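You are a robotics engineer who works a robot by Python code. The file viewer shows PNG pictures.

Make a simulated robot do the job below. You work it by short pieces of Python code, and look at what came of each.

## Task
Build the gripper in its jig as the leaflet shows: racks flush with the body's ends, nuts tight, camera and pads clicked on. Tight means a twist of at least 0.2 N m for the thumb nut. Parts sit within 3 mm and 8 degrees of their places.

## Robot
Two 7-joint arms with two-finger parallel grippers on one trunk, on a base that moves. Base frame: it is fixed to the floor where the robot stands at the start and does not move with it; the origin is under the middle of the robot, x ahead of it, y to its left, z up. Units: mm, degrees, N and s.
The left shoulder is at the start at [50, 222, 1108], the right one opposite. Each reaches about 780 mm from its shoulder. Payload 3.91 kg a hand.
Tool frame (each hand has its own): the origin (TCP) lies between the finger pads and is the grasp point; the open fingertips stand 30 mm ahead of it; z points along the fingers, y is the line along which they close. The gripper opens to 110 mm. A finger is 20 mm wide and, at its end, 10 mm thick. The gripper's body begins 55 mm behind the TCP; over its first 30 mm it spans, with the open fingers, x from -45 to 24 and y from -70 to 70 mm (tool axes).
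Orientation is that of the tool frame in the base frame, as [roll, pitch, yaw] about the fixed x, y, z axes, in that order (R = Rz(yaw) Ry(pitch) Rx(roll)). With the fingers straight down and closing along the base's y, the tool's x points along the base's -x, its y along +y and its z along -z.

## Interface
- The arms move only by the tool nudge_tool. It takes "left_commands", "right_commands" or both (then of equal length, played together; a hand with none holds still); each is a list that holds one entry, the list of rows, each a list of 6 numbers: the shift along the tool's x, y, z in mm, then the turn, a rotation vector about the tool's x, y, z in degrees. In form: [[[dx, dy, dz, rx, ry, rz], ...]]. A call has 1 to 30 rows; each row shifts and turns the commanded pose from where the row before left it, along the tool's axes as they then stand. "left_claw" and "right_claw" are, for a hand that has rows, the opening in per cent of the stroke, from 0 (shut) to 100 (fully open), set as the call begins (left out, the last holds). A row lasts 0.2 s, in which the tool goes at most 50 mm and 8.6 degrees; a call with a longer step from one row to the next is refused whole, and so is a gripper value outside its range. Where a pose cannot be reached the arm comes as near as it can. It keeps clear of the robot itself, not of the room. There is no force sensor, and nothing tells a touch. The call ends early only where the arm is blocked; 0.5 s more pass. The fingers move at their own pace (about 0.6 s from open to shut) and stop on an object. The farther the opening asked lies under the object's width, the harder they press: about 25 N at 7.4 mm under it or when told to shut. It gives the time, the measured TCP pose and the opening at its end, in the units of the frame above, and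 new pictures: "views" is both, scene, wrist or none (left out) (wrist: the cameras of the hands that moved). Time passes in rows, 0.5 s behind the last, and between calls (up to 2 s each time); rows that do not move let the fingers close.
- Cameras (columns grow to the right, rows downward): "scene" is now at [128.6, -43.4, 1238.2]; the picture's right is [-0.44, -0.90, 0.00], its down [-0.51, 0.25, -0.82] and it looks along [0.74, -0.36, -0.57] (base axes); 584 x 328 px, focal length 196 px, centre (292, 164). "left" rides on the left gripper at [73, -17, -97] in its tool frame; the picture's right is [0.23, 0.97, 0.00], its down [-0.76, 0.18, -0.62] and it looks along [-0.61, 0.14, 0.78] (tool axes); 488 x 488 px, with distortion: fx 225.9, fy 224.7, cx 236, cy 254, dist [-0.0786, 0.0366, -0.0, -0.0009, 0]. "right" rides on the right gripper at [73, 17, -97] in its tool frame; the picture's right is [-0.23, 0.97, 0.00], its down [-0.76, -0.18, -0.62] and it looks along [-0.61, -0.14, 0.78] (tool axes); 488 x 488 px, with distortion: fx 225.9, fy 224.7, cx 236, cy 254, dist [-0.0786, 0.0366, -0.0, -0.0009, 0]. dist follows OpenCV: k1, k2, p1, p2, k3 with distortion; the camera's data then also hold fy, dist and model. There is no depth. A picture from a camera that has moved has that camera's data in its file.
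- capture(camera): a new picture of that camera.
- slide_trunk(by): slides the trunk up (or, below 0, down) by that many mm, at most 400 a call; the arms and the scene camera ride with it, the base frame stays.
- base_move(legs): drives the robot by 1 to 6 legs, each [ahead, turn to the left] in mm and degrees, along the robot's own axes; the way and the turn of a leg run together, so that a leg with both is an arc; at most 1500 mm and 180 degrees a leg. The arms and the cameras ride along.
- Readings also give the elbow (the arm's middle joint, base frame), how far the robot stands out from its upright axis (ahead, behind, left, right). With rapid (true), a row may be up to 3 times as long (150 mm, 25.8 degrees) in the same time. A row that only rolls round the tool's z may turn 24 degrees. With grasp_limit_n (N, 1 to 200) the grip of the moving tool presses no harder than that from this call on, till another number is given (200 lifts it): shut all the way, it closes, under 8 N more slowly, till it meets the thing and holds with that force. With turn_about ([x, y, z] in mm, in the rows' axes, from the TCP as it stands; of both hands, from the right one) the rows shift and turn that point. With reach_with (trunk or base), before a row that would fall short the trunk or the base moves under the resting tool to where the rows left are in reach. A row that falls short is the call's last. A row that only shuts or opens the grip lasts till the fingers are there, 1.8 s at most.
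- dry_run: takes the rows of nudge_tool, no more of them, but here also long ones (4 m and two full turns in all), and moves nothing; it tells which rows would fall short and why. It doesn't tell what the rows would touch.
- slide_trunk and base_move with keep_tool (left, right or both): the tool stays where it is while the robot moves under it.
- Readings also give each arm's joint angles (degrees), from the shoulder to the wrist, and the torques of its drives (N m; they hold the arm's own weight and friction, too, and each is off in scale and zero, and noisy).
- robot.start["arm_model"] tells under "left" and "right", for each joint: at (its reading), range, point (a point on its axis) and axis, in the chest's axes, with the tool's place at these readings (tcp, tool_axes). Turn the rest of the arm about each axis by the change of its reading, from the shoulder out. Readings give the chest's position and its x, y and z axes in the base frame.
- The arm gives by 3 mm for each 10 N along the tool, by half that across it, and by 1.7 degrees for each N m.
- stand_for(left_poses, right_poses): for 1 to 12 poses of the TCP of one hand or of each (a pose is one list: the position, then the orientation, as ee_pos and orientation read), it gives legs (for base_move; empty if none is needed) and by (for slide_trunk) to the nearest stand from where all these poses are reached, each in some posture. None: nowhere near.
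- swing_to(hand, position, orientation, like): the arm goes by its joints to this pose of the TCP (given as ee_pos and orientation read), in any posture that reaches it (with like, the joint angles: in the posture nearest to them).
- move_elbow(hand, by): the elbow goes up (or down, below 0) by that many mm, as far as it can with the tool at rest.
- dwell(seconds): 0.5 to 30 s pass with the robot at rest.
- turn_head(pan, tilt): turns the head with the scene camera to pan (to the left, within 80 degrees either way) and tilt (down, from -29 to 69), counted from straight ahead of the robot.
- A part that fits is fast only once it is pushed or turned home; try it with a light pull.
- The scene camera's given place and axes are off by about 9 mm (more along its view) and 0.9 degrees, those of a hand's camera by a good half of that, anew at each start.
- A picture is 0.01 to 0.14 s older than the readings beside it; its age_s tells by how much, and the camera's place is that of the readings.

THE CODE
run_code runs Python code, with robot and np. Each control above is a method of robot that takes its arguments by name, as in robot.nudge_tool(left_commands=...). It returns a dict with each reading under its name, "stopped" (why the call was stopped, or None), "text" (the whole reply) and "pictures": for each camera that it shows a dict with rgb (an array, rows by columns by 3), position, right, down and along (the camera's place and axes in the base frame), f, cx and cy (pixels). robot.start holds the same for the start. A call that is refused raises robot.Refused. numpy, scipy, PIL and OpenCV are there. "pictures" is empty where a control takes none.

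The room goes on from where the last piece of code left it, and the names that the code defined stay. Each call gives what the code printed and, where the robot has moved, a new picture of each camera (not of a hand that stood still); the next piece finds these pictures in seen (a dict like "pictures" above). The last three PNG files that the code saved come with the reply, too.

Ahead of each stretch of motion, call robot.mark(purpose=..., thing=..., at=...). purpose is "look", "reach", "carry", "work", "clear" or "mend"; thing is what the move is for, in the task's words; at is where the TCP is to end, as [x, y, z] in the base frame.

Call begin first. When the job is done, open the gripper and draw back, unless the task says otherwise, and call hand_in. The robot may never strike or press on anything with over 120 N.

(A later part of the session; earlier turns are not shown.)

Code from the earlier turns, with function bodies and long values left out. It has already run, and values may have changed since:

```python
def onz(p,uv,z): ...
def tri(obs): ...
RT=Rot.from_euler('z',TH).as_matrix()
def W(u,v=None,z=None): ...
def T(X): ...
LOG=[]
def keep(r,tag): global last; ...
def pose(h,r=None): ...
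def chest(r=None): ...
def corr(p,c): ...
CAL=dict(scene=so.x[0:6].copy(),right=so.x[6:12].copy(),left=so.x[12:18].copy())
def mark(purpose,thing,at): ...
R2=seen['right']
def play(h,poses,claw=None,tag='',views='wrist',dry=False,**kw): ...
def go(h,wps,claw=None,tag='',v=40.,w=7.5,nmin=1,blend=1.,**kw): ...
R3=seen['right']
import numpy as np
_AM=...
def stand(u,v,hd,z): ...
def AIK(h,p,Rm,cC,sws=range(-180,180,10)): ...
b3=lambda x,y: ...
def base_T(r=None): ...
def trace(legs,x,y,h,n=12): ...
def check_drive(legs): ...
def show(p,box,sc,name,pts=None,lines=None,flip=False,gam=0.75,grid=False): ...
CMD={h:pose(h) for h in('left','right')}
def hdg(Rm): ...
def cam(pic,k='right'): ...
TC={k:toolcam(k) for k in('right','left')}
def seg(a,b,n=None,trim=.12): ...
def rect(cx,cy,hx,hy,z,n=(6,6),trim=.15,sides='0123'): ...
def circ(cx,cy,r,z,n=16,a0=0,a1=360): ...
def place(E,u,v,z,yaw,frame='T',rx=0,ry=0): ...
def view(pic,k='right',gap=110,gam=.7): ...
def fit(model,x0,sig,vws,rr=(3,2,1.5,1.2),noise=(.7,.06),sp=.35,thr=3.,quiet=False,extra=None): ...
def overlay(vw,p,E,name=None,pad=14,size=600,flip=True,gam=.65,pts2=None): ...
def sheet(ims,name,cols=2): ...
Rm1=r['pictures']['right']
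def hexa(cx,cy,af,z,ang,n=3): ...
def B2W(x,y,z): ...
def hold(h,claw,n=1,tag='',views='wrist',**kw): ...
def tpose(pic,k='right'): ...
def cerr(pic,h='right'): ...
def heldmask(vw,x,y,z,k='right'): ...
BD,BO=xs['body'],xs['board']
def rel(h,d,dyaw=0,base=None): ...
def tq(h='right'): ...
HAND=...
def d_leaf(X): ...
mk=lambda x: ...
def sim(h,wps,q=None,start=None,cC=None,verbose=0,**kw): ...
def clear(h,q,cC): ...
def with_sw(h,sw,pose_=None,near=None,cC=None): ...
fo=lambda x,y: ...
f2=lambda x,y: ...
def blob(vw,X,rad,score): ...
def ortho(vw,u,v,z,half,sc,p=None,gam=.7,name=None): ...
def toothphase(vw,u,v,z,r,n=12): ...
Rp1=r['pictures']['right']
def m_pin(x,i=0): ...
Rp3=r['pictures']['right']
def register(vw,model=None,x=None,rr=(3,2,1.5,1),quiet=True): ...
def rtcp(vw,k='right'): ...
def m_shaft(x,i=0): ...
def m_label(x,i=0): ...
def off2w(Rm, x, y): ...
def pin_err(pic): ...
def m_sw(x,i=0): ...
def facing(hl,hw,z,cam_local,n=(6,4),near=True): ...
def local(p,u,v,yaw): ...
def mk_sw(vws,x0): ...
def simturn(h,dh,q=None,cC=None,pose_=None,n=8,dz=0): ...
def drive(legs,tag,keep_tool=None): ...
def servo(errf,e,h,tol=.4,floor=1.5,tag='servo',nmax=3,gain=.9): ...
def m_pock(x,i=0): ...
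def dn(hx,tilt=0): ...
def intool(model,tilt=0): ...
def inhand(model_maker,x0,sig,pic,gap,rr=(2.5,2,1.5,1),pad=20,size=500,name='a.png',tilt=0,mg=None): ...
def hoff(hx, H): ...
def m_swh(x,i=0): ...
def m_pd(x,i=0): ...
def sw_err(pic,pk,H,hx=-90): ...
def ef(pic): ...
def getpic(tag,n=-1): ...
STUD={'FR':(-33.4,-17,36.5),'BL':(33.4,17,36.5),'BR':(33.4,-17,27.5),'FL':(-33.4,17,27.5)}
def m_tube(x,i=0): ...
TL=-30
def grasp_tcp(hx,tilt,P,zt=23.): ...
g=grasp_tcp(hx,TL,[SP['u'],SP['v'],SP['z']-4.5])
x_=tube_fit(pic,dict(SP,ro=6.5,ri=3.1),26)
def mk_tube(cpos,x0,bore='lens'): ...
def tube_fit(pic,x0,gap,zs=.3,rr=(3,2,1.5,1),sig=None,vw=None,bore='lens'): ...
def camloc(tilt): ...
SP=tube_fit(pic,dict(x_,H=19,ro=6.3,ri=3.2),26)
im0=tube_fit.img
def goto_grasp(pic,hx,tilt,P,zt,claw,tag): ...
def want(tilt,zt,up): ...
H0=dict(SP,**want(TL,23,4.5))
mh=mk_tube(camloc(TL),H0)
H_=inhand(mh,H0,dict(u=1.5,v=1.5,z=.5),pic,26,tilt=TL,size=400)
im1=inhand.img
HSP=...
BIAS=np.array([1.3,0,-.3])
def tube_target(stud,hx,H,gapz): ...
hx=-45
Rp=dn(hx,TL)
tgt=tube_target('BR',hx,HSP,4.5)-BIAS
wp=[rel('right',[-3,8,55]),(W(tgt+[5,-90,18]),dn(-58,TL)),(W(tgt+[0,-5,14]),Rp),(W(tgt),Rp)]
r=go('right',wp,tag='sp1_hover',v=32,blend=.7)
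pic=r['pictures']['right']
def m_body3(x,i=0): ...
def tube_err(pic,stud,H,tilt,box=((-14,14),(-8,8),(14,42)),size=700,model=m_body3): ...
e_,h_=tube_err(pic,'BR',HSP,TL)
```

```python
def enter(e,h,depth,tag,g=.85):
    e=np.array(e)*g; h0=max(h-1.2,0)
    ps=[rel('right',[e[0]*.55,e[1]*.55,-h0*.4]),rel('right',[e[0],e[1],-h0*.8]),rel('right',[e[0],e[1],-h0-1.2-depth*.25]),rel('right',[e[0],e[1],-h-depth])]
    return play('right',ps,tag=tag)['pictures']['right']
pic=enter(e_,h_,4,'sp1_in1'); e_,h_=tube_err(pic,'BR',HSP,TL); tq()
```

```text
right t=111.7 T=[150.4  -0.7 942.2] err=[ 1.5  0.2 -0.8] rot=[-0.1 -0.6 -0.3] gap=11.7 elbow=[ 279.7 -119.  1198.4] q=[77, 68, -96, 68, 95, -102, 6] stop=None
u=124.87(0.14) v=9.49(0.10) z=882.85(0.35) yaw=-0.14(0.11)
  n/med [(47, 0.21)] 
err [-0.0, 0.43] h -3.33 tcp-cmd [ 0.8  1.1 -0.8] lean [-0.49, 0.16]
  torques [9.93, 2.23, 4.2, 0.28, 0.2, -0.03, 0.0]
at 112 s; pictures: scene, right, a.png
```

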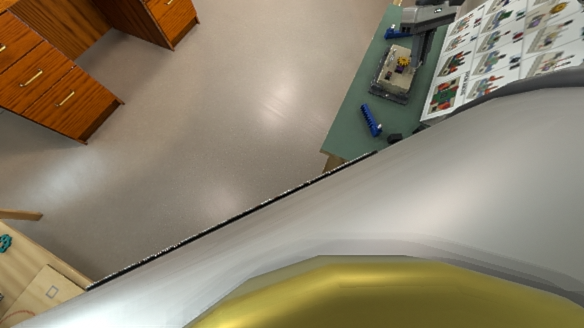

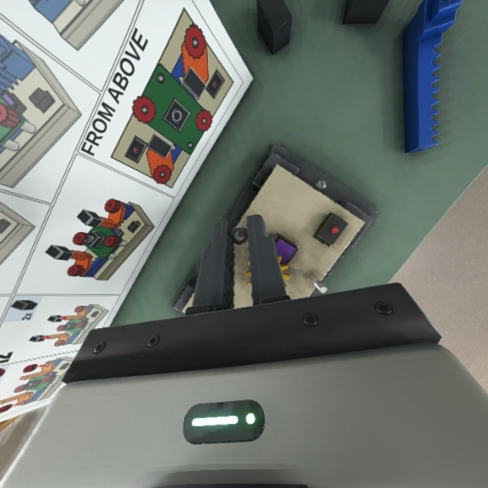

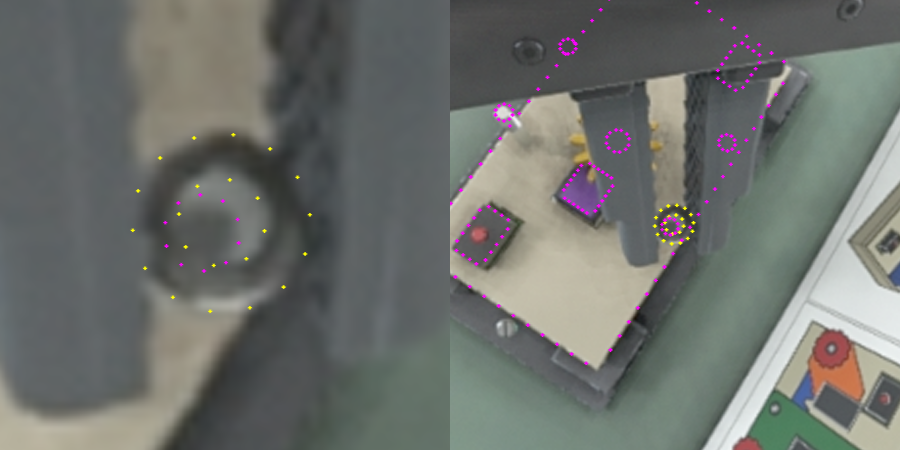

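```python
def seat_release(h,hbot,stud,open_mm,tag,up=42,leave=1.0):
    dz=-(STUD[stud][2]+h-leave)
    play('right',[rel('right',[0,0,dz*.35]),rel('right',[0,0,dz*.75]),rel('right',[0,0,dz])],tag=tag+'_in2')
    mark('clear','spacer',rel('right',[0,0,up])[0])
    r=hold('right',open_mm/1.1,tag=tag+'_rel'); return r['pictures']['right']
pic=seat_release(h_,0,'BR',18,'sp1'); cerr(getpic('sp1_in2'))
r=go('right',[rel('right',[0,0,25]),rel('right',[0,-8,55])],tag='sp1_up',v=28); pic2=r['pictures']['right']
fv=[view(Rp1,gap=50),view(Rp3,gap=44),view(Rm1,gap=50),view(R2)]
sheet([ortho(v_,480,-90,856,50,4,gam=.55) for v_ in fv]+[show(pic,(190,185,290,285),4,None,flip=True),show(pic2,(190,170,310,290),400/120,None,flip=True)[:400,:400]],'a.png',3)
```

```text
right t=112.6 T=[151.2  -0.6 919. ] err=[ 2.3  0.4 -0.9] rot=[ 0.  -0.3 -0.1] gap=11.7 elbow=[ 276.5 -120.1 1186.1] q=[74, 66, -96, 65, 96, -98, 5] stop=None
right t=113.2 T=[149.8  -2.3 919.2] err=[ 0.9 -1.4 -0.7] rot=[-0.  -0.3 -0.1] gap=16.9 elbow=[ 276.5 -120.1 1186.1] q=[74, 66, -96, 65, 96, -98, 5] stop=None
  true-cmd [1.33, 1.57, -0.49] [-0.03, -0.28, -0.13]
right t=114.3 T=[150.5  -8.1 972.8] err=[ 1.6  0.8 -2.1] rot=[ 0.1 -0.3 -0. ] gap=17.5 elbow=[ 294.1 -122.5 1205.3] q=[79, 71, -93, 73, 95, -106, 9] stop=None
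at 114 s; pictures: scene, right, a.png
```

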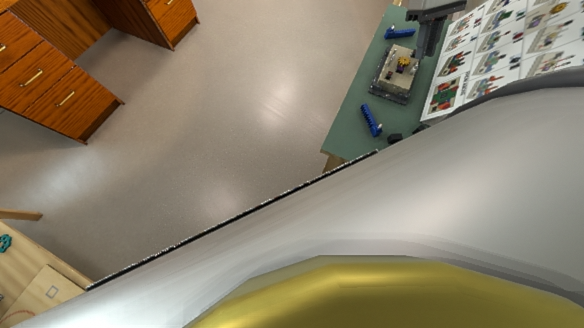

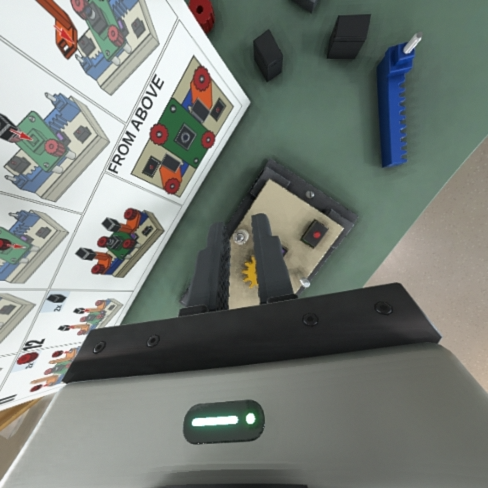

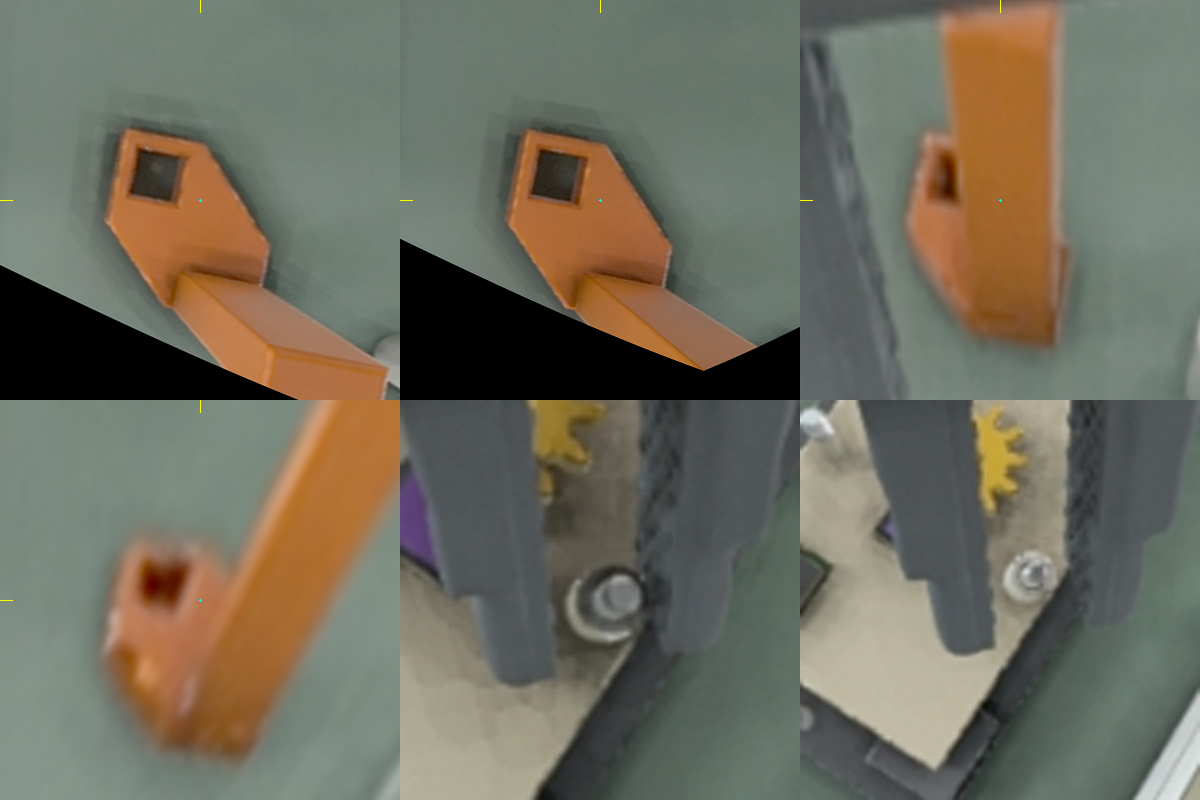

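```python
# finger frame: origin at the square hole, z at the foot's top; x toward the upright's side, y across
def m_fing(x,i=0):
    a,b,h=x['ux'],x['uy'],x['H']
    E=[rect(0,0,x['so'],x['so'],0,(3,3),.25),rect(a,b,x['ut'],x['uw'],h,(3,6),.15),seg([-x['e'],-x['e2'],0],[-x['e'],x['e2'],0],5),seg([-x['e'],-x['e2'],0],[10,-x['e2'],0],5),seg([16,x['uy']+x['fw'],0],[27,x['uy']+x['fw'],0],3)]
    return place(np.vstack(E),x['u'],x['v'],x['z'],x['yaw'])
print(T(tri([(cam(R2),f2(635,405)),(cam(R3),b3(997,175))])[0]))
FB0=dict(u=469.3,v=-83.7,z=856.5,yaw=-100,so=6.3,ux=27.5,uy=20.3,ut=5,uw=10,H=63,e=10,e2=10,fw=11)
fv=[view(Rp1,gap=50),view(Rp3,gap=44),view(Rm1,gap=50),view(R2),view(R3)]
FB=fit(m_fing,FB0,dict(u=1,v=1,z=1,yaw=2,so=.5,ux=1.5,uy=1,ut=1,uw=1,H=3,e=1,e2=1,fw=1),fv,rr=(4,3,2,1.2),noise=(.6,.05))
sheet([overlay(v_,p_,m_fing(FB),size=380,pad=8,gam=.55) for v_,p_ in zip(fv,fit.cams) if v_ is not fv[2]],'a.png',4)
TL2=-35; hx=40; g=grasp_tcp(hx,TL2,[533,-132,863]); Rg=dn(hx,TL2)
wp=[(W(190,-130,985),dn(-40,-22)),(W(280,-205,975),dn(-20,-5)),(W(400,-205,975),dn(15,-8)),(W(495,-170,965),dn(35,-27)),(W(g+[-3,-3,50]),Rg),(W(g+[0,0,28]),Rg),(W(g),Rg)]
q=sim('right',wp,verbose=4)
```

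```text
[ 486.6 -114.4  914.1]
u=470.01(0.32) v=-84.39(0.36) z=855.53(0.48) yaw=-100.89(0.27) so=5.96(0.05) ux=23.99(0.20) uy=21.74(0.25) ut=0.87(0.04) uw=11.55(0.09) H=59.22(0.30) e=9.91(0.08) e2=10.26(0.10) fw=9.51(0.21)
  n/med [(36, 0.19), (24, 0.11), (18, 0.14), (36, 0.25), (36, 0.35)] ('dcam', [[0.5, -0.5, -0.3], [-0.2, -0.3, 0.3], [0.5, 0.1, -0.2], [-0.3, 0.1, 0.1], [-0.8, 0.8, 0.4]])
   [152, -18, 976] [80, 73, -93, 77, 95, -105, 11] sw 81 el [306, -126, 1210] cl 64 80 e 0.0
   [177, -93, 982] [80, 88, -94, 105, 95, -99, 21] sw 82 el [374, -157, 1223] cl 54 63 e 0.0
   [217, -153, 982] [78, 104, -95, 127, 88, -91, 18] sw 80 el [436, -211, 1239] cl 64 32 e 0.0
   [272, -196, 976] [77, 126, -100, 141, 79, -77, -1] sw 74 el [493, -311, 1263] cl 53 27 e 0.0
   [326, -205, 975] [73, 139, -103, 141, 76, -71, -28] sw 69 el [504, -373, 1287] cl 37 18 e 0.0
   [380, -205, 975] [67, 147, -104, 137, 77, -62, -55] sw 61 el [499, -407, 1317] cl 30 23 e 0.0
   [434, -192, 971] [53, 146, -106, 132, 70, -46, -65] sw 45 el [477, -388, 1368] cl 34 37 e 0.0
   [488, -171, 963] [50, 144, -113, 127, 50, -39, -62] sw 37 el [474, -373, 1370] cl 48 40 e 0.0
   [521, -142, 911] [62, 136, -126, 117, 24, -41, -52] sw 37 el [494, -352, 1313] cl 52 21 e 0.0
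   [523, -140, 882] [68, 132, -133, 113, 21, -42, -49] sw 36 el [498, -342, 1288] cl 29 19 e 0.0
 sim: arm 29 hand 15 err 0.0 jm 0 elbow_u 504 sw 36 q [68, 132, -133, 113, 21, -42, -49]
at 114 s; pictures: a.png
```

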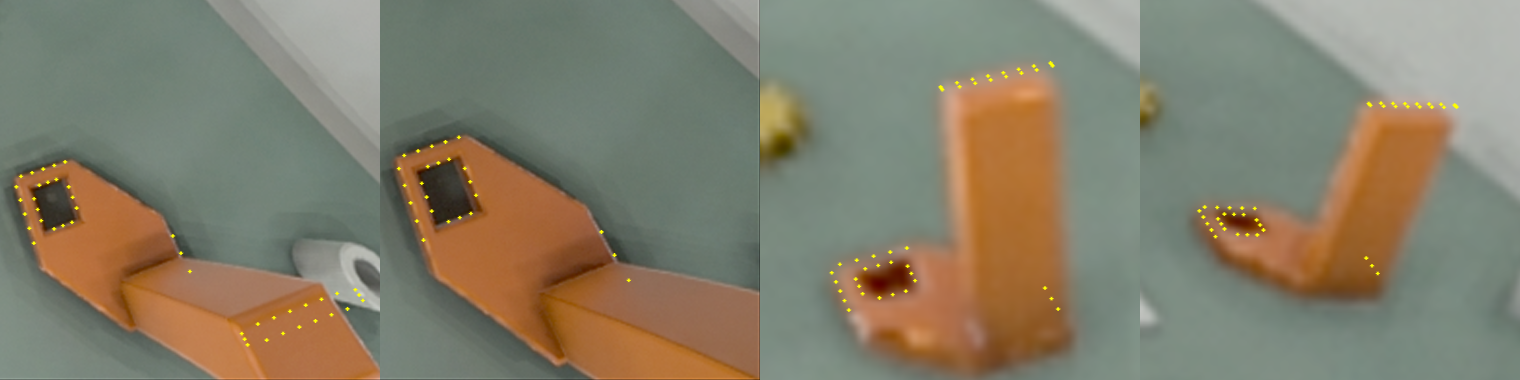

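```python
wp=[(W(190,-130,985),dn(-40,-22)),(W(275,-212,972),dn(-20,-5)),(W(400,-215,972),dn(15,-8)),(W(495,-172,965),dn(35,-27)),(W(g+[-4,-3,50]),Rg),(W(g+[-1,0,28]),Rg)]
q=sim('right',wp); go('right',wp,dry=True,v=35,blend=.8)
mark('reach','spacer',W(g))
r=go('right',wp,claw=24/1.1,tag='sp2_pre',v=35,blend=.8); pic=r['pictures']['right']
SP2=tube_fit(pic,dict(SP,u=533,v=-132),24,rr=(5,3,2,1))
```

```text
sim: arm 38 hand 20 err 0.0 jm 0 elbow_u 503 sw 34 q [61, 134, -126, 117, 24, -40, -49]
every row is in reach
right t=118.5 T=[ 522.7 -141.4  909.4] err=[ 0.8 -0.9 -0.4] rot=[ 0.3 -0.   0. ] gap=23.6 elbow=[ 487.4 -333.4 1320.8] q=[58, 132, -126, 116, 21, -40, -44] stop=None
u=534.54(0.10) v=-134.21(0.08) z=867.42(0.30) ro=6.33(0.08) ri=2.99(0.09)
  n/med [(25, 0.09)]
at 119 s; pictures: scene, right, a.png
```

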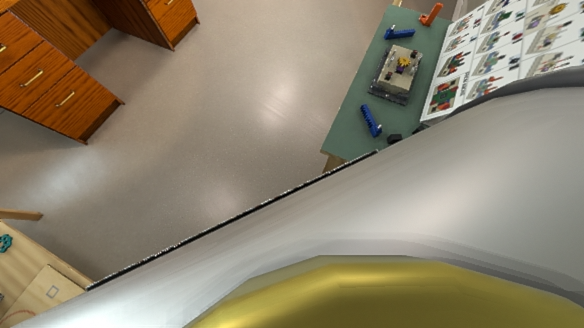

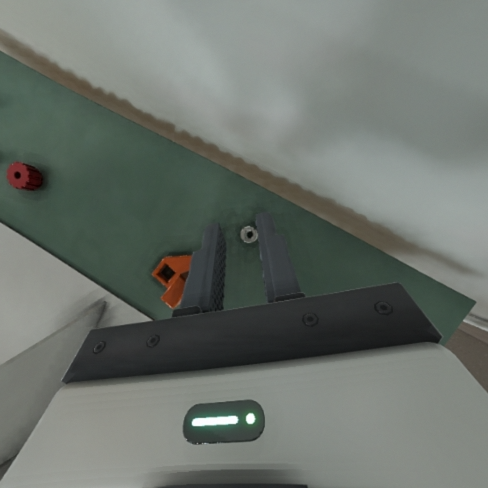

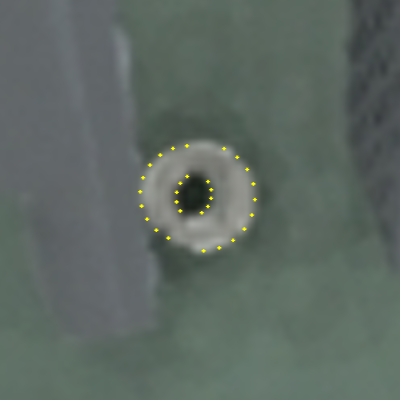

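```python
def grip_tube(pic,SPx,hx,tilt,tag,zt=23,up=4.5,gap=24,force=15,bore='lens',dz=0):
    pic=goto_grasp(pic,hx,tilt,[SPx['u'],SPx['v'],SPx['z']-up+dz],zt,gap,tag+'_at')
    H0=dict(SPx,**want(tilt,zt,up)); mh=mk_tube(camloc(tilt),H0,bore)
    H_=inhand(mh,H0,dict(u=1.5,v=1.5,z=.5),pic,gap,tilt=tilt,size=400); im1=inhand.img
    if not(abs(H_['u']-H0['u'])<3 and abs(H_['v'])<3): print('OFF'); return None
    r=hold('right',0,tag=tag+'_grip',grasp_limit_n=force); pic=r['pictures']['right']
    H=inhand(mh,dict(H_,v=.2),dict(u=1,v=.5,z=.3),pic,last['right_finger_gap'],tilt=tilt,size=400); sheet([im1,inhand.img],'b.png',2); return H
SP2.update(ro=6.15)
HSP=grip_tube(pic,SP2,hx,TL2,'sp2')
assert HSP and 11<last['right_finger_gap']<13
hx=28; Rp=dn(hx,TL2); tgt=tube_target('FR',hx,HSP,4.5)-BIAS
wp=[rel('right',[-4,-3,55]),(W(490,-180,972),dn(35,-27)),(W(400,-215,978),dn(20,-8)),(W(275,-212,978),dn(10,-8)),(W(150,-120,990),dn(20,-25)),(W(tgt+[3,-10,18]),Rp),(W(tgt),Rp)]
sim('right',wp,verbose=6)
```

```text
d [  2.8  -2.3 -27.2]
right t=119.4 T=[ 526.1 -144.2  882.4] err=[ 1.4 -1.4 -0.2] rot=[ 0.3 -0.  -0.1] gap=23.6 elbow=[ 492.6 -322.1 1300.1] q=[63, 129, -132, 113, 17, -40, -41] stop=None
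u=12.62(0.08) v=-0.08(0.08) z=-14.29(0.47)
  n/med [(30, 0.14)] 
right t=120.2 T=[ 526.2 -144.3  882.5] err=[ 1.5 -1.5 -0.1] rot=[ 0.2 -0.1 -0.1] gap=11.6 elbow=[ 492.6 -322.1 1300.1] q=[63, 129, -132, 113, 17, -40, -41] stop=None
u=12.62(0.11) v=0.07(0.10) z=-14.26(0.30)
  n/med [(14, 0.11)] 
   [524, -143, 892] [61, 130, -130, 114, 19, -39, -42] sw 30 el [489, -326, 1309] cl 40 18 e 0.0
   [477, -184, 971] [36, 142, -110, 130, 45, -30, -48] sw 24 el [443, -339, 1408] cl 53 48 e 0.0
   [385, -214, 978] [17, 142, -94, 138, 77, -19, -49] sw 15 el [390, -296, 1443] cl 41 22 e 0.0
   [270, -204, 979] [25, 128, -70, 144, 78, -48, -20] sw 42 el [418, -258, 1388] cl 70 35 e 5.5
   [174, -137, 988] [18, 92, -35, 131, 74, -97, -15] sw 81 el [386, -167, 1234] cl 68 87 e 0.0
   [99, -47, 979] [55, 67, -65, 105, 59, -114, -33] sw 96 el [292, -130, 1163] cl 43 133 e 0.0
   [80, -14, 958] [60, 62, -72, 93, 55, -110, -38] sw 94 el [262, -124, 1158] cl 67 139 e 0.0
 sim: arm 8 hand 18 err 6.3 jm 0 elbow_u 489 sw 94 q [60, 62, -72, 93, 55, -110, -38]
at 120 s; pictures: scene, right, a.png, b.png
```

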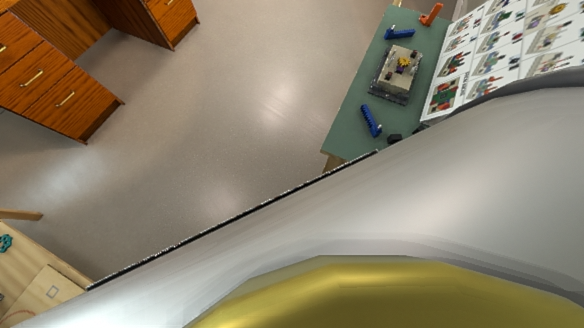

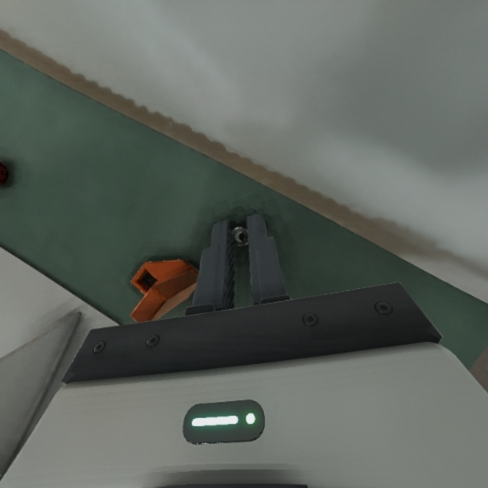

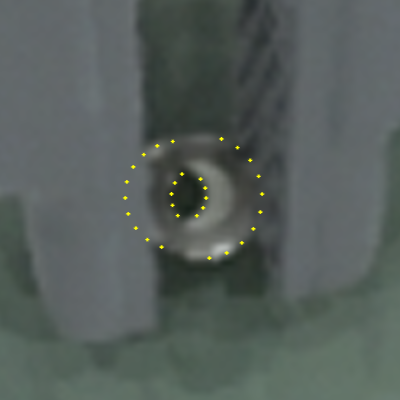

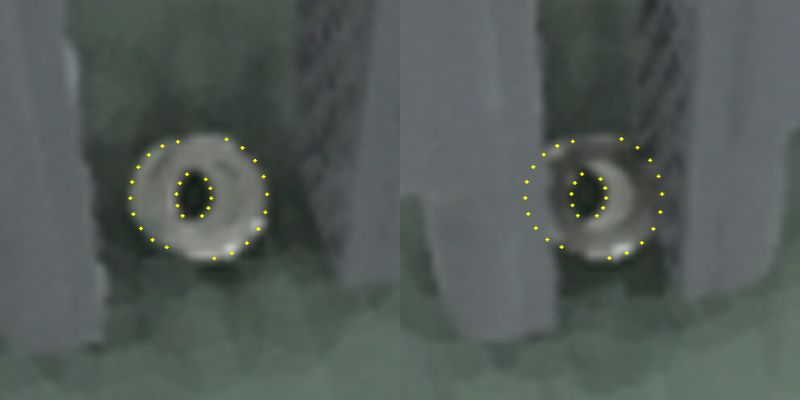

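```python
hx=-150; Rp=dn(hx,TL2); tgt=tube_target('FR',hx,HSP,4.5)-BIAS
wp=[rel('right',[-4,-3,55]),(W(490,-180,972),dn(30,-27)),(W(400,-212,968),dn(0,-5)),(W(275,-200,960),dn(-45,-4)),(W(160,-130,975),dn(-100,-20)),(W(tgt+[3,-15,18]),dn(-145,TL2)),(W(tgt),Rp)]
q=sim('right',wp,verbose=6)
```

```text
[524, -143, 893] [61, 130, -130, 114, 19, -39, -42] sw 30 el [489, -326, 1309] cl 40 18 e 0.0
   [485, -180, 969] [38, 141, -109, 129, 47, -34, -47] sw 25 el [448, -338, 1401] cl 48 44 e 0.0
   [427, -202, 969] [28, 141, -101, 132, 77, -26, -47] sw 21 el [422, -316, 1423] cl 35 25 e 0.0
   [364, -209, 966] [25, 138, -93, 136, 87, -27, -26] sw 24 el [415, -298, 1420] cl 29 14 e 0.0
   [298, -202, 961] [26, 131, -81, 139, 84, -37, 13] sw 35 el [421, -271, 1395] cl 39 21 e 0.0
   [243, -181, 964] [27, 121, -68, 134, 95, -51, 36] sw 48 el [421, -236, 1356] cl 59 34 e 0.0
   [195, -151, 970] [26, 110, -57, 122, 107, -63, 55] sw 59 el [413, -203, 1312] cl 90 46 e 0.0
   [152, -115, 975] [27, 100, -50, 109, 114, -71, 71] sw 69 el [401, -181, 1269] cl 75 79 e 0.0
   [124, -57, 976] [28, 92, -48, 93, 123, -71, 80] sw 75 el [389, -169, 1236] cl 53 86 e 0.0
   [102, -2, 958] [29, 85, -47, 79, 126, -68, 91] sw 80 el [372, -158, 1201] cl 27 86 e 0.0
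 sim: arm 27 hand 8 err 0.0 jm 6 elbow_u 489 sw 80 q [29, 85, -47, 79, 126, -68, 91]
at 120 s; pictures: none, as the robot has not moved
```

```python
wp=[rel('right',[-4,-3,55]),(W(490,-185,970),dn(30,-27)),(W(400,-228,962),dn(0,-5)),(W(290,-220,950),dn(-42,-2)),(W(160,-135,972),dn(-100,-18)),(W(tgt+[3,-15,18]),dn(-145,TL2)),(W(tgt),Rp)]
q=sim('right',wp)
mark('carry','spacer',W(tgt-[0,0,41]))
r=go('right',wp,tag='sp2_hover',v=35,blend=.8); pic=r['pictures']['right']
e_,h_=tube_err(pic,'FR',HSP,TL2)
sim('right',[rel('right',[0,0,-41])]);
```

```text
sim: arm 33 hand 18 err 0.0 jm 5 elbow_u 489 sw 77 q [43, 85, -62, 79, 128, -66, 90]
right t=126.7 T=[102.   -2.5 956.4] err=[ 0.5 -1.  -1.8] rot=[ 0.  -0.2 -0. ] gap=11.5 elbow=[ 371.2 -155.1 1208. ] q=[47, 86, -67, 79, 128, -66, 90] stop=None
u=126.34(0.08) v=9.59(0.09) z=882.76(0.27) yaw=0.24(0.07)
  n/med [(47, 0.2)] 
err [1.23, -1.64] h 4.63 tcp-cmd [ 0.   1.5 -0.1] lean [-0.12, -0.11]
 sim: arm 22 hand 66 err 0.0 jm 34 elbow_u 367 sw 74 q [44, 82, -69, 75, 130, -63, 85]
at 127 s; pictures: scene, right, a.png
```

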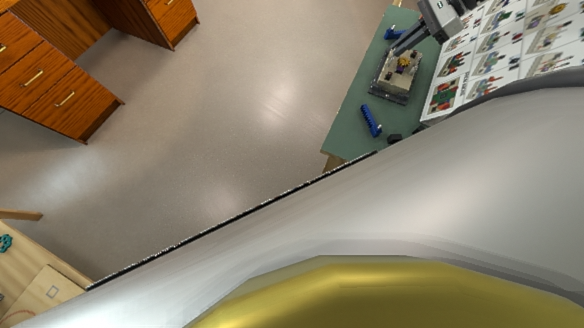

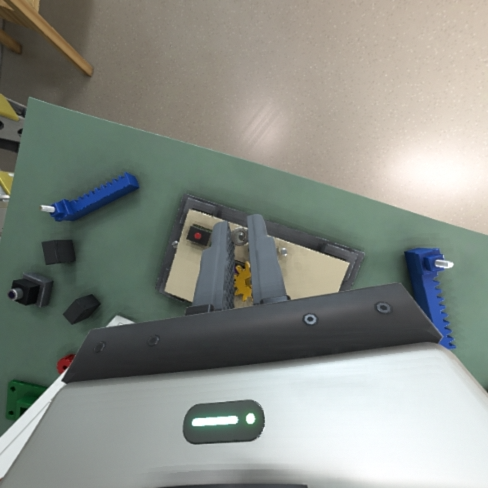

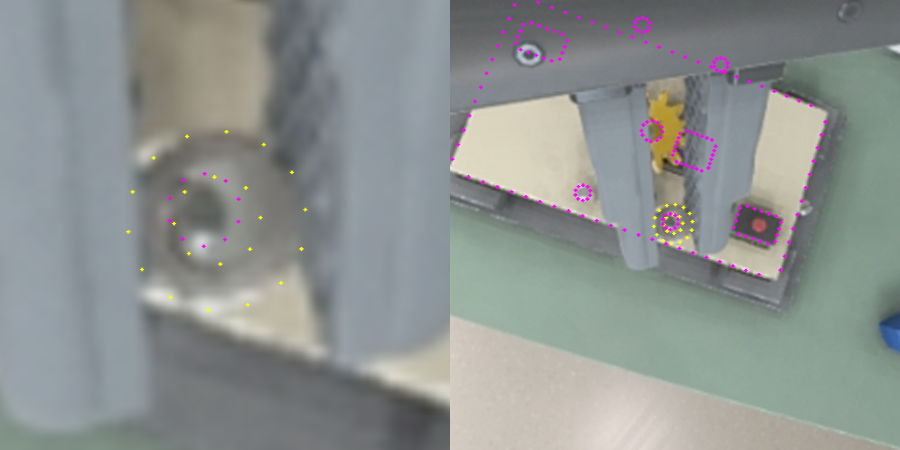

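```python
import inspect, time
names=['mark','keep','getpic','cap','down','dn','hdg','rel','go','play','hold','swing','drive','check_drive','trace','base_T','status','tq','cerr','sim','simturn','AIK','with_sw','swivel','clear','stand','FK','cam','tpose','proj','fproj','ray','onz','tri','view','heldmask','gmask','register','rtcp','toolview','fit','seg','rect','circ','hexa','gear','place','overlay','sheet','show','crop','ortho','toothphase','inhand','hoff','camloc','want','grasp_tcp','goto_grasp','m_body2','m_body3','m_board','m_pin','m_label','m_fing','mk_tube','tube_fit','grip_tube','tube_target','tube_err','enter','seat_release','leaf_rect','W','T','B2W','W2B']
pic=enter(e_,h_,4,'sp2_in1'); e_,h_=tube_err(pic,'FR',HSP,TL2)
```

```text
right t=127.7 T=[102.7  -3.9 949. ] err=[ 0.2 -0.9 -0.6] rot=[ 0.  -0.2  0.1] gap=11.5 elbow=[ 369.8 -157.9 1207.8] q=[46, 85, -67, 79, 128, -65, 89] stop=None
u=126.76(0.08) v=8.96(0.09) z=882.63(0.24) yaw=0.20(0.07)
  n/med [(47, 0.21)] 
err [0.13, 0.02] h -3.16 tcp-cmd [0.  1.3 0.7] lean [-0.2, -0.13]
at 128 s; pictures: scene, right, a.png
```

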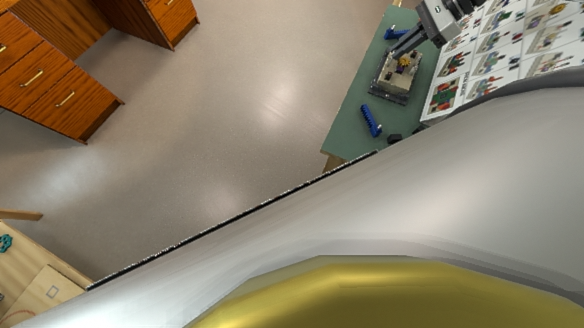

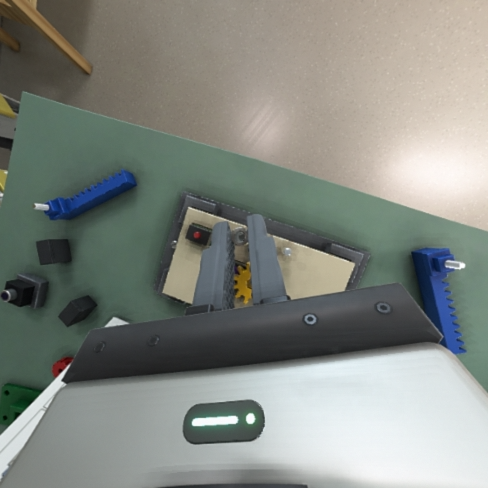

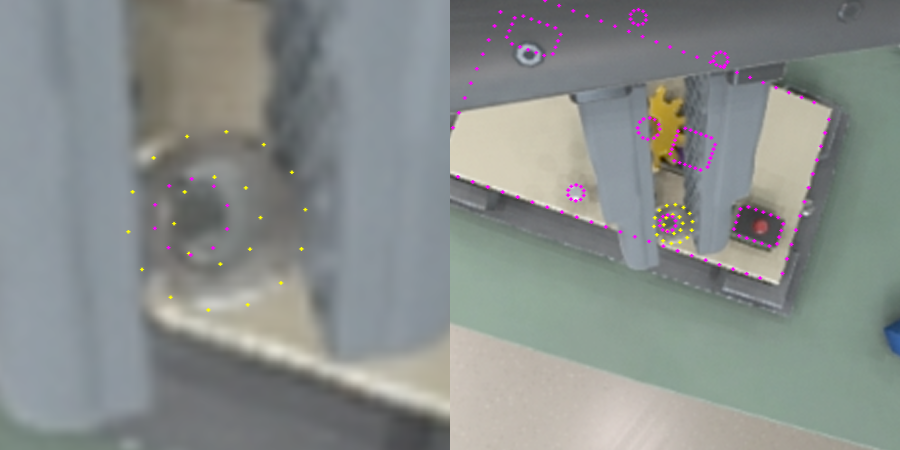

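```python
pic=seat_release(h_,0,'FR',18,'sp2')
cerr(pic)
vw=view(pic,gap=18); v2=register(vw,m_body3,quiet=False)
s_=T(B2W(*STUD['FR']))
E=place(np.vstack([circ(0,0,6.1,19,14),circ(0,0,6.1,0,14),circ(0,0,2.9,36.5,8)]),s_[0],s_[1],BD['z'],0)
overlay(v2,v2['p'],E,'a.png',pad=30,size=600)
```

```text
right t=128.7 T=[103.   -4.3 918.2] err=[ 0.4 -1.4  1. ] rot=[0.  0.1 0. ] gap=11.5 elbow=[ 359.8 -151.3 1196.6] q=[43, 83, -68, 76, 130, -62, 85] stop=None
right t=129.2 T=[104.1  -4.3 916.1] err=[ 1.6 -1.3 -1.1] rot=[-0.1  0.1  0.1] gap=17.6 elbow=[ 362.  -152.  1193.9] q=[43, 82, -68, 76, 130, -62, 85] stop=None
  true-cmd [0.12, 0.11, -0.56] [-0.0, 0.06, -0.02]
u=124.62(0.06) v=8.15(0.10) z=882.97(0.25) yaw=0.07(0.06)
  n/med [(60, 0.24)]
at 129 s; pictures: scene, right, a.png
```

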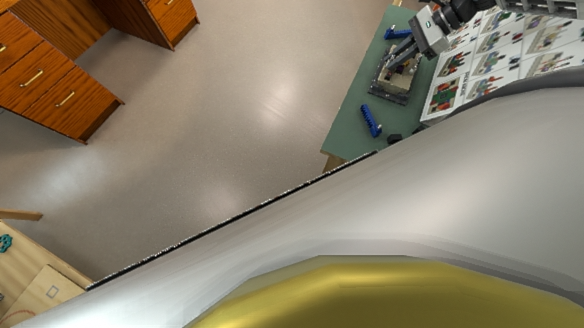

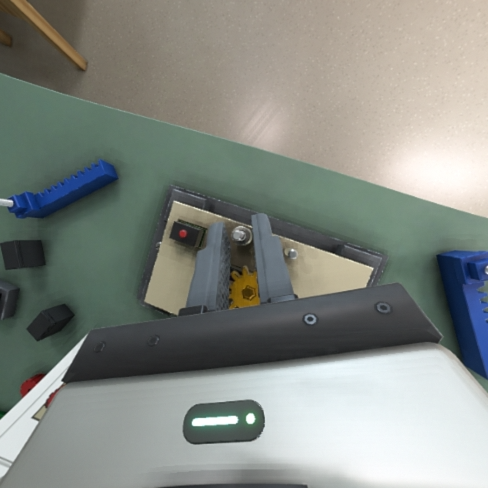

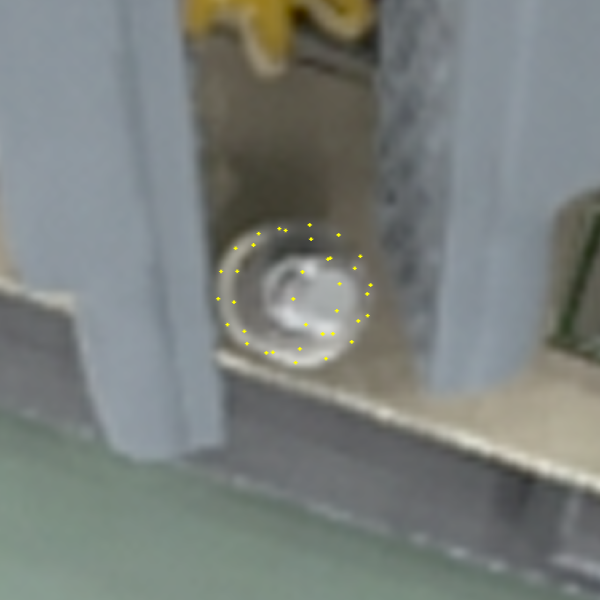

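```python
print(_AM['right']['rg'].T, _AM['right']['pt'][1], chest()[0], base_T())
print(HAND.shape, HAND.min(0),HAND.max(0))
print(last['text'][-1500:])
print([ (i,l[0]) if isinstance(l,tuple) else l.get('tag') for i,l in enumerate(LOG)])
```

```text
[[ -66.  -23. -147.    2. -164. -115. -172.]
 [ 170.  147.  147.  144.  164.  115.  172.]] [  50.  -222.2    0. ] [ 348.7 -849.6 1231.3] (np.float64(112.40615915678927), np.float64(-612.9149250782025), np.float64(141.37091246296094))
(28, 3) [ -48.  -60. -130.] [97. 60. 30.]
time_s: 129.2
left_ee_pos: [132.0, -509.7, 1326.6]
left_orientation: [-179.8, 0.0, -55.0]
left_finger_gap: 110.0
left_joint angles: [121.3, 3.8, -77.5, 65.8, 114.9, -114.3, 71.1]
left_joint torques: [12.48, 0.88, 4.74, -1.61, 0.0, 0.03, 0.21]
left_elbow: [-6.9, -729.4, 1389.9]
right_ee_pos: [513.6, -263.7, 916.1]
right_orientation: [-180.0, -35.1, -166.4]
right_finger_gap: 17.6
right_joint angles: [43.2, 82.5, -68.2, 75.7, 129.9, -62.1, 85.0]
right_joint torques: [6.58, 12.85, 4.44, 0.28, 0.46, -0.09, 0.0]
right_elbow: [718.9, -478.5, 1193.9]
right joints allow a turn about the tool's z of: [80.0, -260.0]
trunk travel left (down, up): [-474.0, 9.0]
robot x, y, heading: [351.6, -851.8, 125.0]
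stands out: [449.0, 293.0, 293.0, 629.0]
chest position: [348.7, -849.6, 1231.3]
chest axes: [[-0.5717, 0.8204, -0.0001], [-0.8204, -0.5717, 0.0], [-0.0001, 0.0001, 1.0]]
head pan, tilt: [-26.1, 68.7]
['start', 'start', 'start', 'base1', 'head_down', 'look_body', 'base2', 'base3', 'w1', 'motor_pre', 'motor_at', 'motor_at2', 'motor_grip', 'motor_hover', 'motor_in1', 'motor_in2', 'motor_rel', 'motor_up', 'base4', 'over1', 'pin_pre', 'pin_pre2', 'pin_at', 'pin_grip', 'pin_hover', 'pin_h2', 'pin_h3', 'pin_in1', 'pin_in2', 'pin_up', 'turn1', 'turn1', 'sw1_pre', 'sw1_at', 'sw1_grip', 'sw1_hover', 'sw1_servo', 'sw1_servo', 'sw1_servo', 'sw1_servo', 'sw1_in1', 'sw1_rel', 'sw2_pre', 'sw2_at', 'sw2_grip', 'sw2_hover', 'sw2_servo', 'sw2_dwell', 'sw2_in1', 'sw2_rel', 'sw2_up', 'sp1_pre', 'sp1_at', 'sp1_grip', 'sp1_hover', 'sp1_in1', 'sp1_in2', 'sp1_rel', 'sp1_up', 'sp2_pre', 'sp2_at', 'sp2_grip', 'sp2_hover', 'sp2_in1', 'sp2_in2', 'sp2_rel']
at 129 s; pictures: none, as the robot has not moved
```

```python
def best(h,pT,Rm,cC,sws=range(-60,130,10),jm=8,cfg=None):
    o=AIK(h,W(*pT),Rm,cC,sws); b=None
    for sw,q,m in o:
        if m<jm: continue
        if cfg and np.sign(q[5])!=cfg: continue
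        a,hn,E=clear(h,q,cC)
        if b is None or min(a,60)-abs(sw-50)*.02>b[0]: b=(min(a,60)-abs(sw-50)*.02,sw,q,a,hn)
    return b
def mintilt(P,cC,zt=23):
    sh=T(cC[0]+cC[1]@_AM['right']['pt'][1]); az=np.degrees(np.arctan2(P[1]-sh[1],P[0]-sh[0]))
    for tl in range(0,61,4):
        Rm=dn(az,-tl); pT=np.array(P)-(Rm[:,2]@RT)*zt
        o=AIK('right',W(*pT),Rm,cC,range(-60,130,10))
        o=[(clear('right',q,cC)[0],sw) for sw,q,m in o if m>5 and q[3]>14]
        if o and max(o)[0]>15: return tl,round(max(o)[0]),max(o)[1]
    return None
parts=dict(sp4=(480,137,863),sp3=(526,162,863),nut2=(482,86,855),nut3=(508.6,212,855),nut4=(474,272,855),fL=(170,280,890),rL=(100,160,860))
for st in [(112,-613,131),(250,-613,140),(280,-560,140),(280,-560,150),(280,-560,160),(280,-560,175)]:
    for z in (1231,1150):
        cC=stand(*st,z); print(st,z,T(cC[0]+cC[1]@_AM['right']['pt'][1]).round(),{k:mintilt(P,cC) for k,P in parts.items()})
```

```text
(112, -613, 131) 1231 [ 247. -429. 1231.] {'sp4': (24, 16, 70), 'sp3': (36, 21, 110), 'nut2': (8, 25, 60), 'nut3': None, 'nut4': None, 'fL': (52, 29, 80), 'rL': (16, 46, 80)}
(112, -613, 131) 1150 [ 247. -429. 1150.] {'sp4': (16, 21, 120), 'sp3': (24, 16, 120), 'nut2': (4, 32, 120), 'nut3': None, 'nut4': None, 'fL': (40, 49, 70), 'rL': (8, 50, 70)}
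(250, -613, 140) 1231 [ 355. -411. 1231.] {'sp4': (0, 34, 60), 'sp3': (12, 32, 50), 'nut2': (0, 34, 50), 'nut3': (24, 29, 70), 'nut4': None, 'fL': (52, 28, 40), 'rL': (20, 43, 70)}
(250, -613, 140) 1150 [ 355. -411. 1150.] {'sp4': (0, 54, 70), 'sp3': (8, 30, 60), 'nut2': (0, 46, 30), 'nut3': (20, 38, 70), 'nut4': (36, 20, 110), 'fL': (40, 39, -60), 'rL': (16, 46, -40)}
(280, -560, 140) 1231 [ 385. -358. 1231.] {'sp4': (0, 54, 20), 'sp3': (0, 24, -40), 'nut2': (0, 46, 10), 'nut3': (8, 45, 70), 'nut4': (24, 34, 70), 'fL': (32, 57, -50), 'rL': (8, 50, 60)}
(280, -560, 140) 1150 [ 385. -358. 1150.] {'sp4': (0, 54, 20), 'sp3': (0, 24, 30), 'nut2': (0, 46, 10), 'nut3': (4, 44, 50), 'nut4': (20, 38, 90), 'fL': (28, 47, -60), 'rL': (4, 51, -40)}
(280, -560, 150) 1231 [ 348. -343. 1231.] {'sp4': (0, 54, 30), 'sp3': (0, 24, 30), 'nut2': (0, 46, 20), 'nut3': (4, 22, 40), 'nut4': (20, 19, 60), 'fL': (24, 68, -50), 'rL': (0, 51, 70)}
(280, -560, 150) 1150 [ 348. -343. 1150.] {'sp4': (0, 54, 20), 'sp3': (0, 24, 30), 'nut2': (0, 46, 20), 'nut3': (4, 32, 80), 'nut4': (20, 23, 90), 'fL': (20, 63, -60), 'rL': (0, 51, -40)}
(280, -560, 160) 1231 [ 309. -334. 1231.] {'sp4': (0, 54, 40), 'sp3': (0, 24, -10), 'nut2': (0, 46, 30), 'nut3': (8, 36, 50), 'nut4': (24, 20, 70), 'fL': (20, 73, 40), 'rL': (0, 51, 70)}
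(280, -560, 160) 1150 [ 309. -334. 1150.] {'sp4': (0, 54, 40), 'sp3': (0, 24, 30), 'nut2': (0, 46, 30), 'nut3': (8, 21, 70), 'nut4': (28, 27, 120), 'fL': (16, 76, -50), 'rL': (0, 51, -30)}
(280, -560, 175) 1231 [ 250. -334. 1231.] {'sp4': (0, 46, 70), 'sp3': (4, 29, 50), 'nut2': (0, 46, 50), 'nut3': (16, 19, 60), 'nut4': None, 'fL': (16, 76, 50), 'rL': (0, 51, 80)}
(280, -560, 175) 1150 [ 250. -334. 1150.] {'sp4': (0, 40, 40), 'sp3': (4, 22, 20), 'nut2': (0, 46, 40), 'nut3': (20, 25, 30), 'nut4': None, 'fL': (12, 78, -60), 'rL': (0, 51, 60)}
at 129 s; pictures: none, as the robot has not moved
```

```python
for e in LOG:
    if e['tag'].startswith(('base','turn')): print(e['tag'],e['cam'],e['r']['stopped'],np.round(base_T(e['r']),1),e['r'].get('stands out'))
print(T(pose('left')[0]),T(last['left_elbow']))
sc=seen['scene']
for uv,z in [((42,216),0),((50,265),750),((85,287),750),((5,245),750),((83,143),0),((124,103),0),((172,50),0)]:
    print(uv,z,T(onz(sc,uv,z)).round())
ims=[]
for e in LOG:
    if e['cam']=='scene': ims.append(e['p']['rgb']); print(e['tag'])
sheet(ims,'a.png',2)
```

```text
base1 scene None [-241.9  -50.2   -1.2] [449.0, 293.0, 293.0, 558.0]
base2 scene stopped in leg 3: the robot was blocked (the scanner: something stands in the base's way); the commanded pose is now the measured one [-246.6 -205.6   92.9] [456.0, 293.0, 293.0, 559.0]
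base3 scene None [  75.4 -661.6  122.3] [455.0, 293.0, 293.0, 560.0]
base4 scene None [ 111.3 -610.5  131.3] [599.0, 293.0, 293.0, 479.0]
turn1 scene None [ 114.  -613.8  141.4] [450.0, 293.0, 293.0, 569.0]
turn1 right None [ 114.  -613.8  141.4] [450.0, 293.0, 293.0, 569.0]
[-191.9 -348.6 1326.6] [-262.7 -598.7 1389.9]
(42, 216) 0 [-1477. -1093.    -0.]
(50, 265) 750 [-479. -851.  750.]
(85, 287) 750 [-361. -849.  750.]
(5, 245) 750 [-627. -869.  750.]
(83, 143) 0 [-1649.  -587.    -0.]
(124, 103) 0 [-1630.  -173.     0.]
(172, 50) 0 [-1653.   480.    -0.]
start
base1
head_down
base2
base3
base4
turn1
at 129 s; pictures: a.png
```

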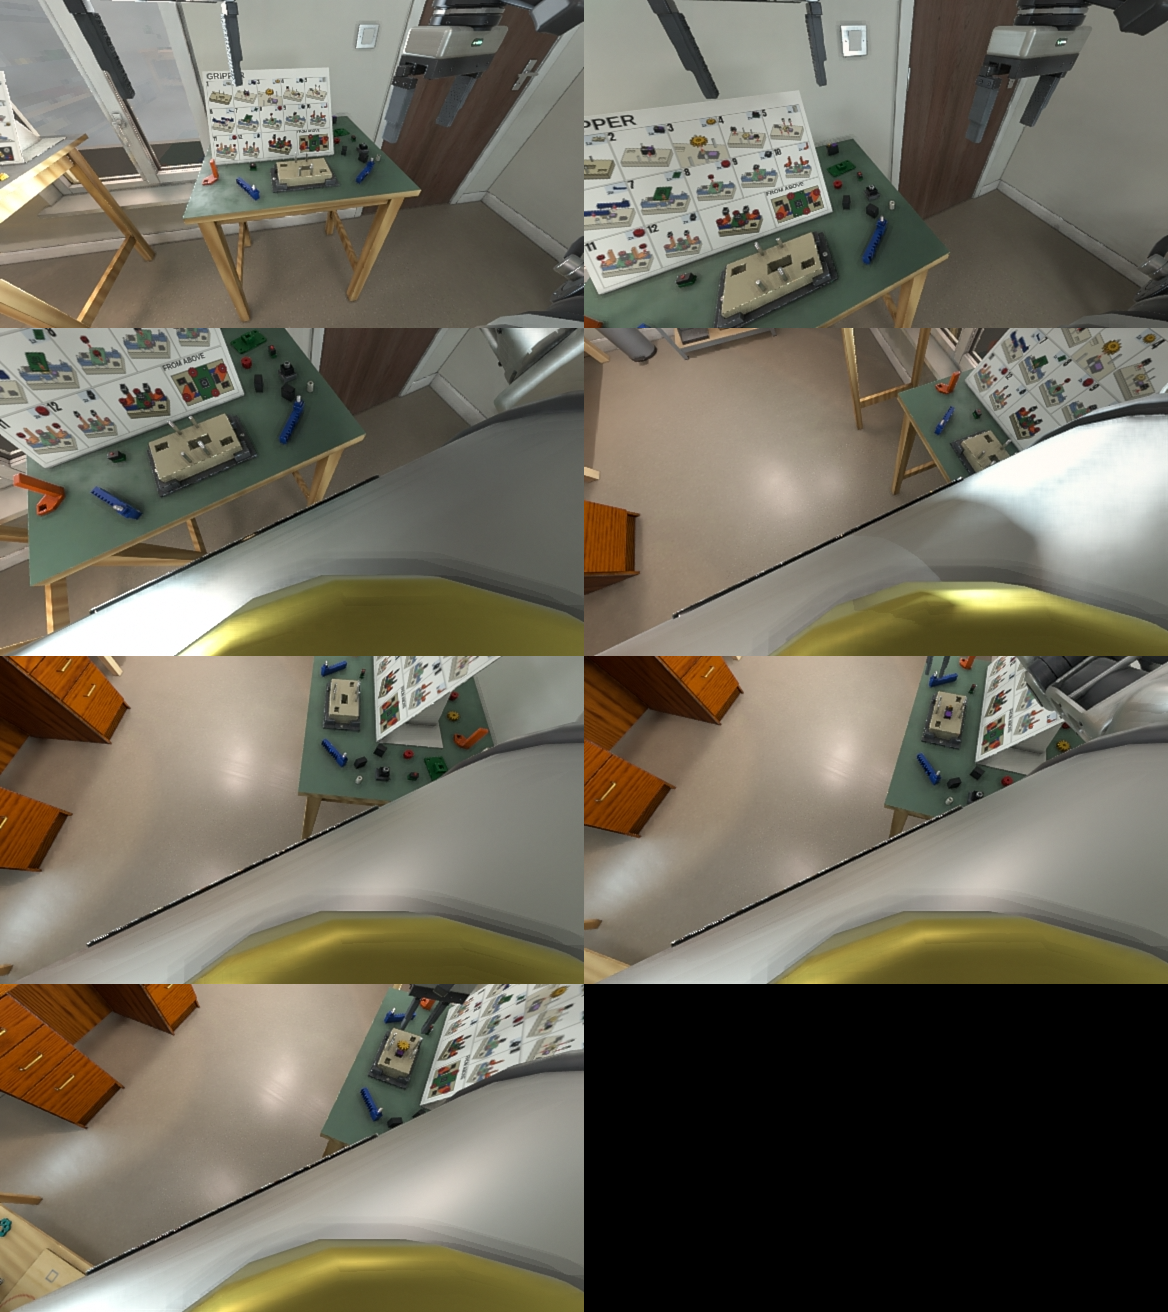

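```python
from scipy.optimize import minimize
b0=base_T()
def footd(tr): 
    d1=np.hypot(np.maximum(0,np.maximum(55-tr[:,0],tr[:,0]-95)),tr[:,1]+298); d2=np.hypot(np.maximum(0,np.maximum(477-tr[:,0],tr[:,0]-517)),tr[:,1]+298); return d1,d2
for tgt in [(276,-562,148),(276,-570,148)]:
    def mk(x): return [[x[0],x[1]],[x[2],x[3]],[x[4],x[5]]]
    cons=[dict(type='eq',fun=lambda x:trace(mk(x),*b0)[-1]-tgt),dict(type='ineq',fun=lambda x:footd(trace(mk(x),*b0))[0][2:]-315.5),dict(type='ineq',fun=lambda x:278-trace(mk(x),*b0)[:,0])]
    s=minimize(lambda x:np.sqrt(x[1::2]**2+(x[0::2]/4)**2+1).sum(),[-10,45,-150,20,-10,-55],constraints=cons,method='SLSQP')
    legs=np.round(mk(s.x),1).tolist(); tr=check_drive(legs); print(legs,tr[:,2].max(),[a.min().round() for a in footd(tr)])
```

```text
end [ 275.9 -561.8  148.1] wheel/knee-legs 56 hips-top 26 arms -33 maxu 277.93731842872177
[[-25.4, 55.7], [-152.2, 8.7], [2.1, -57.7]] 205.77091246296112 [np.float64(315.0), np.float64(331.0)]
end [ 276.1 -570.1  148. ] wheel/knee-legs 63 hips-top 46 arms -33 maxu 278.1080406031644
[[-17.0, 53.5], [-156.6, 4.4], [2.1, -51.3]] 199.27091246296118 [np.float64(315.0), np.float64(337.0)]
at 129 s; pictures: none, as the robot has not moved
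```

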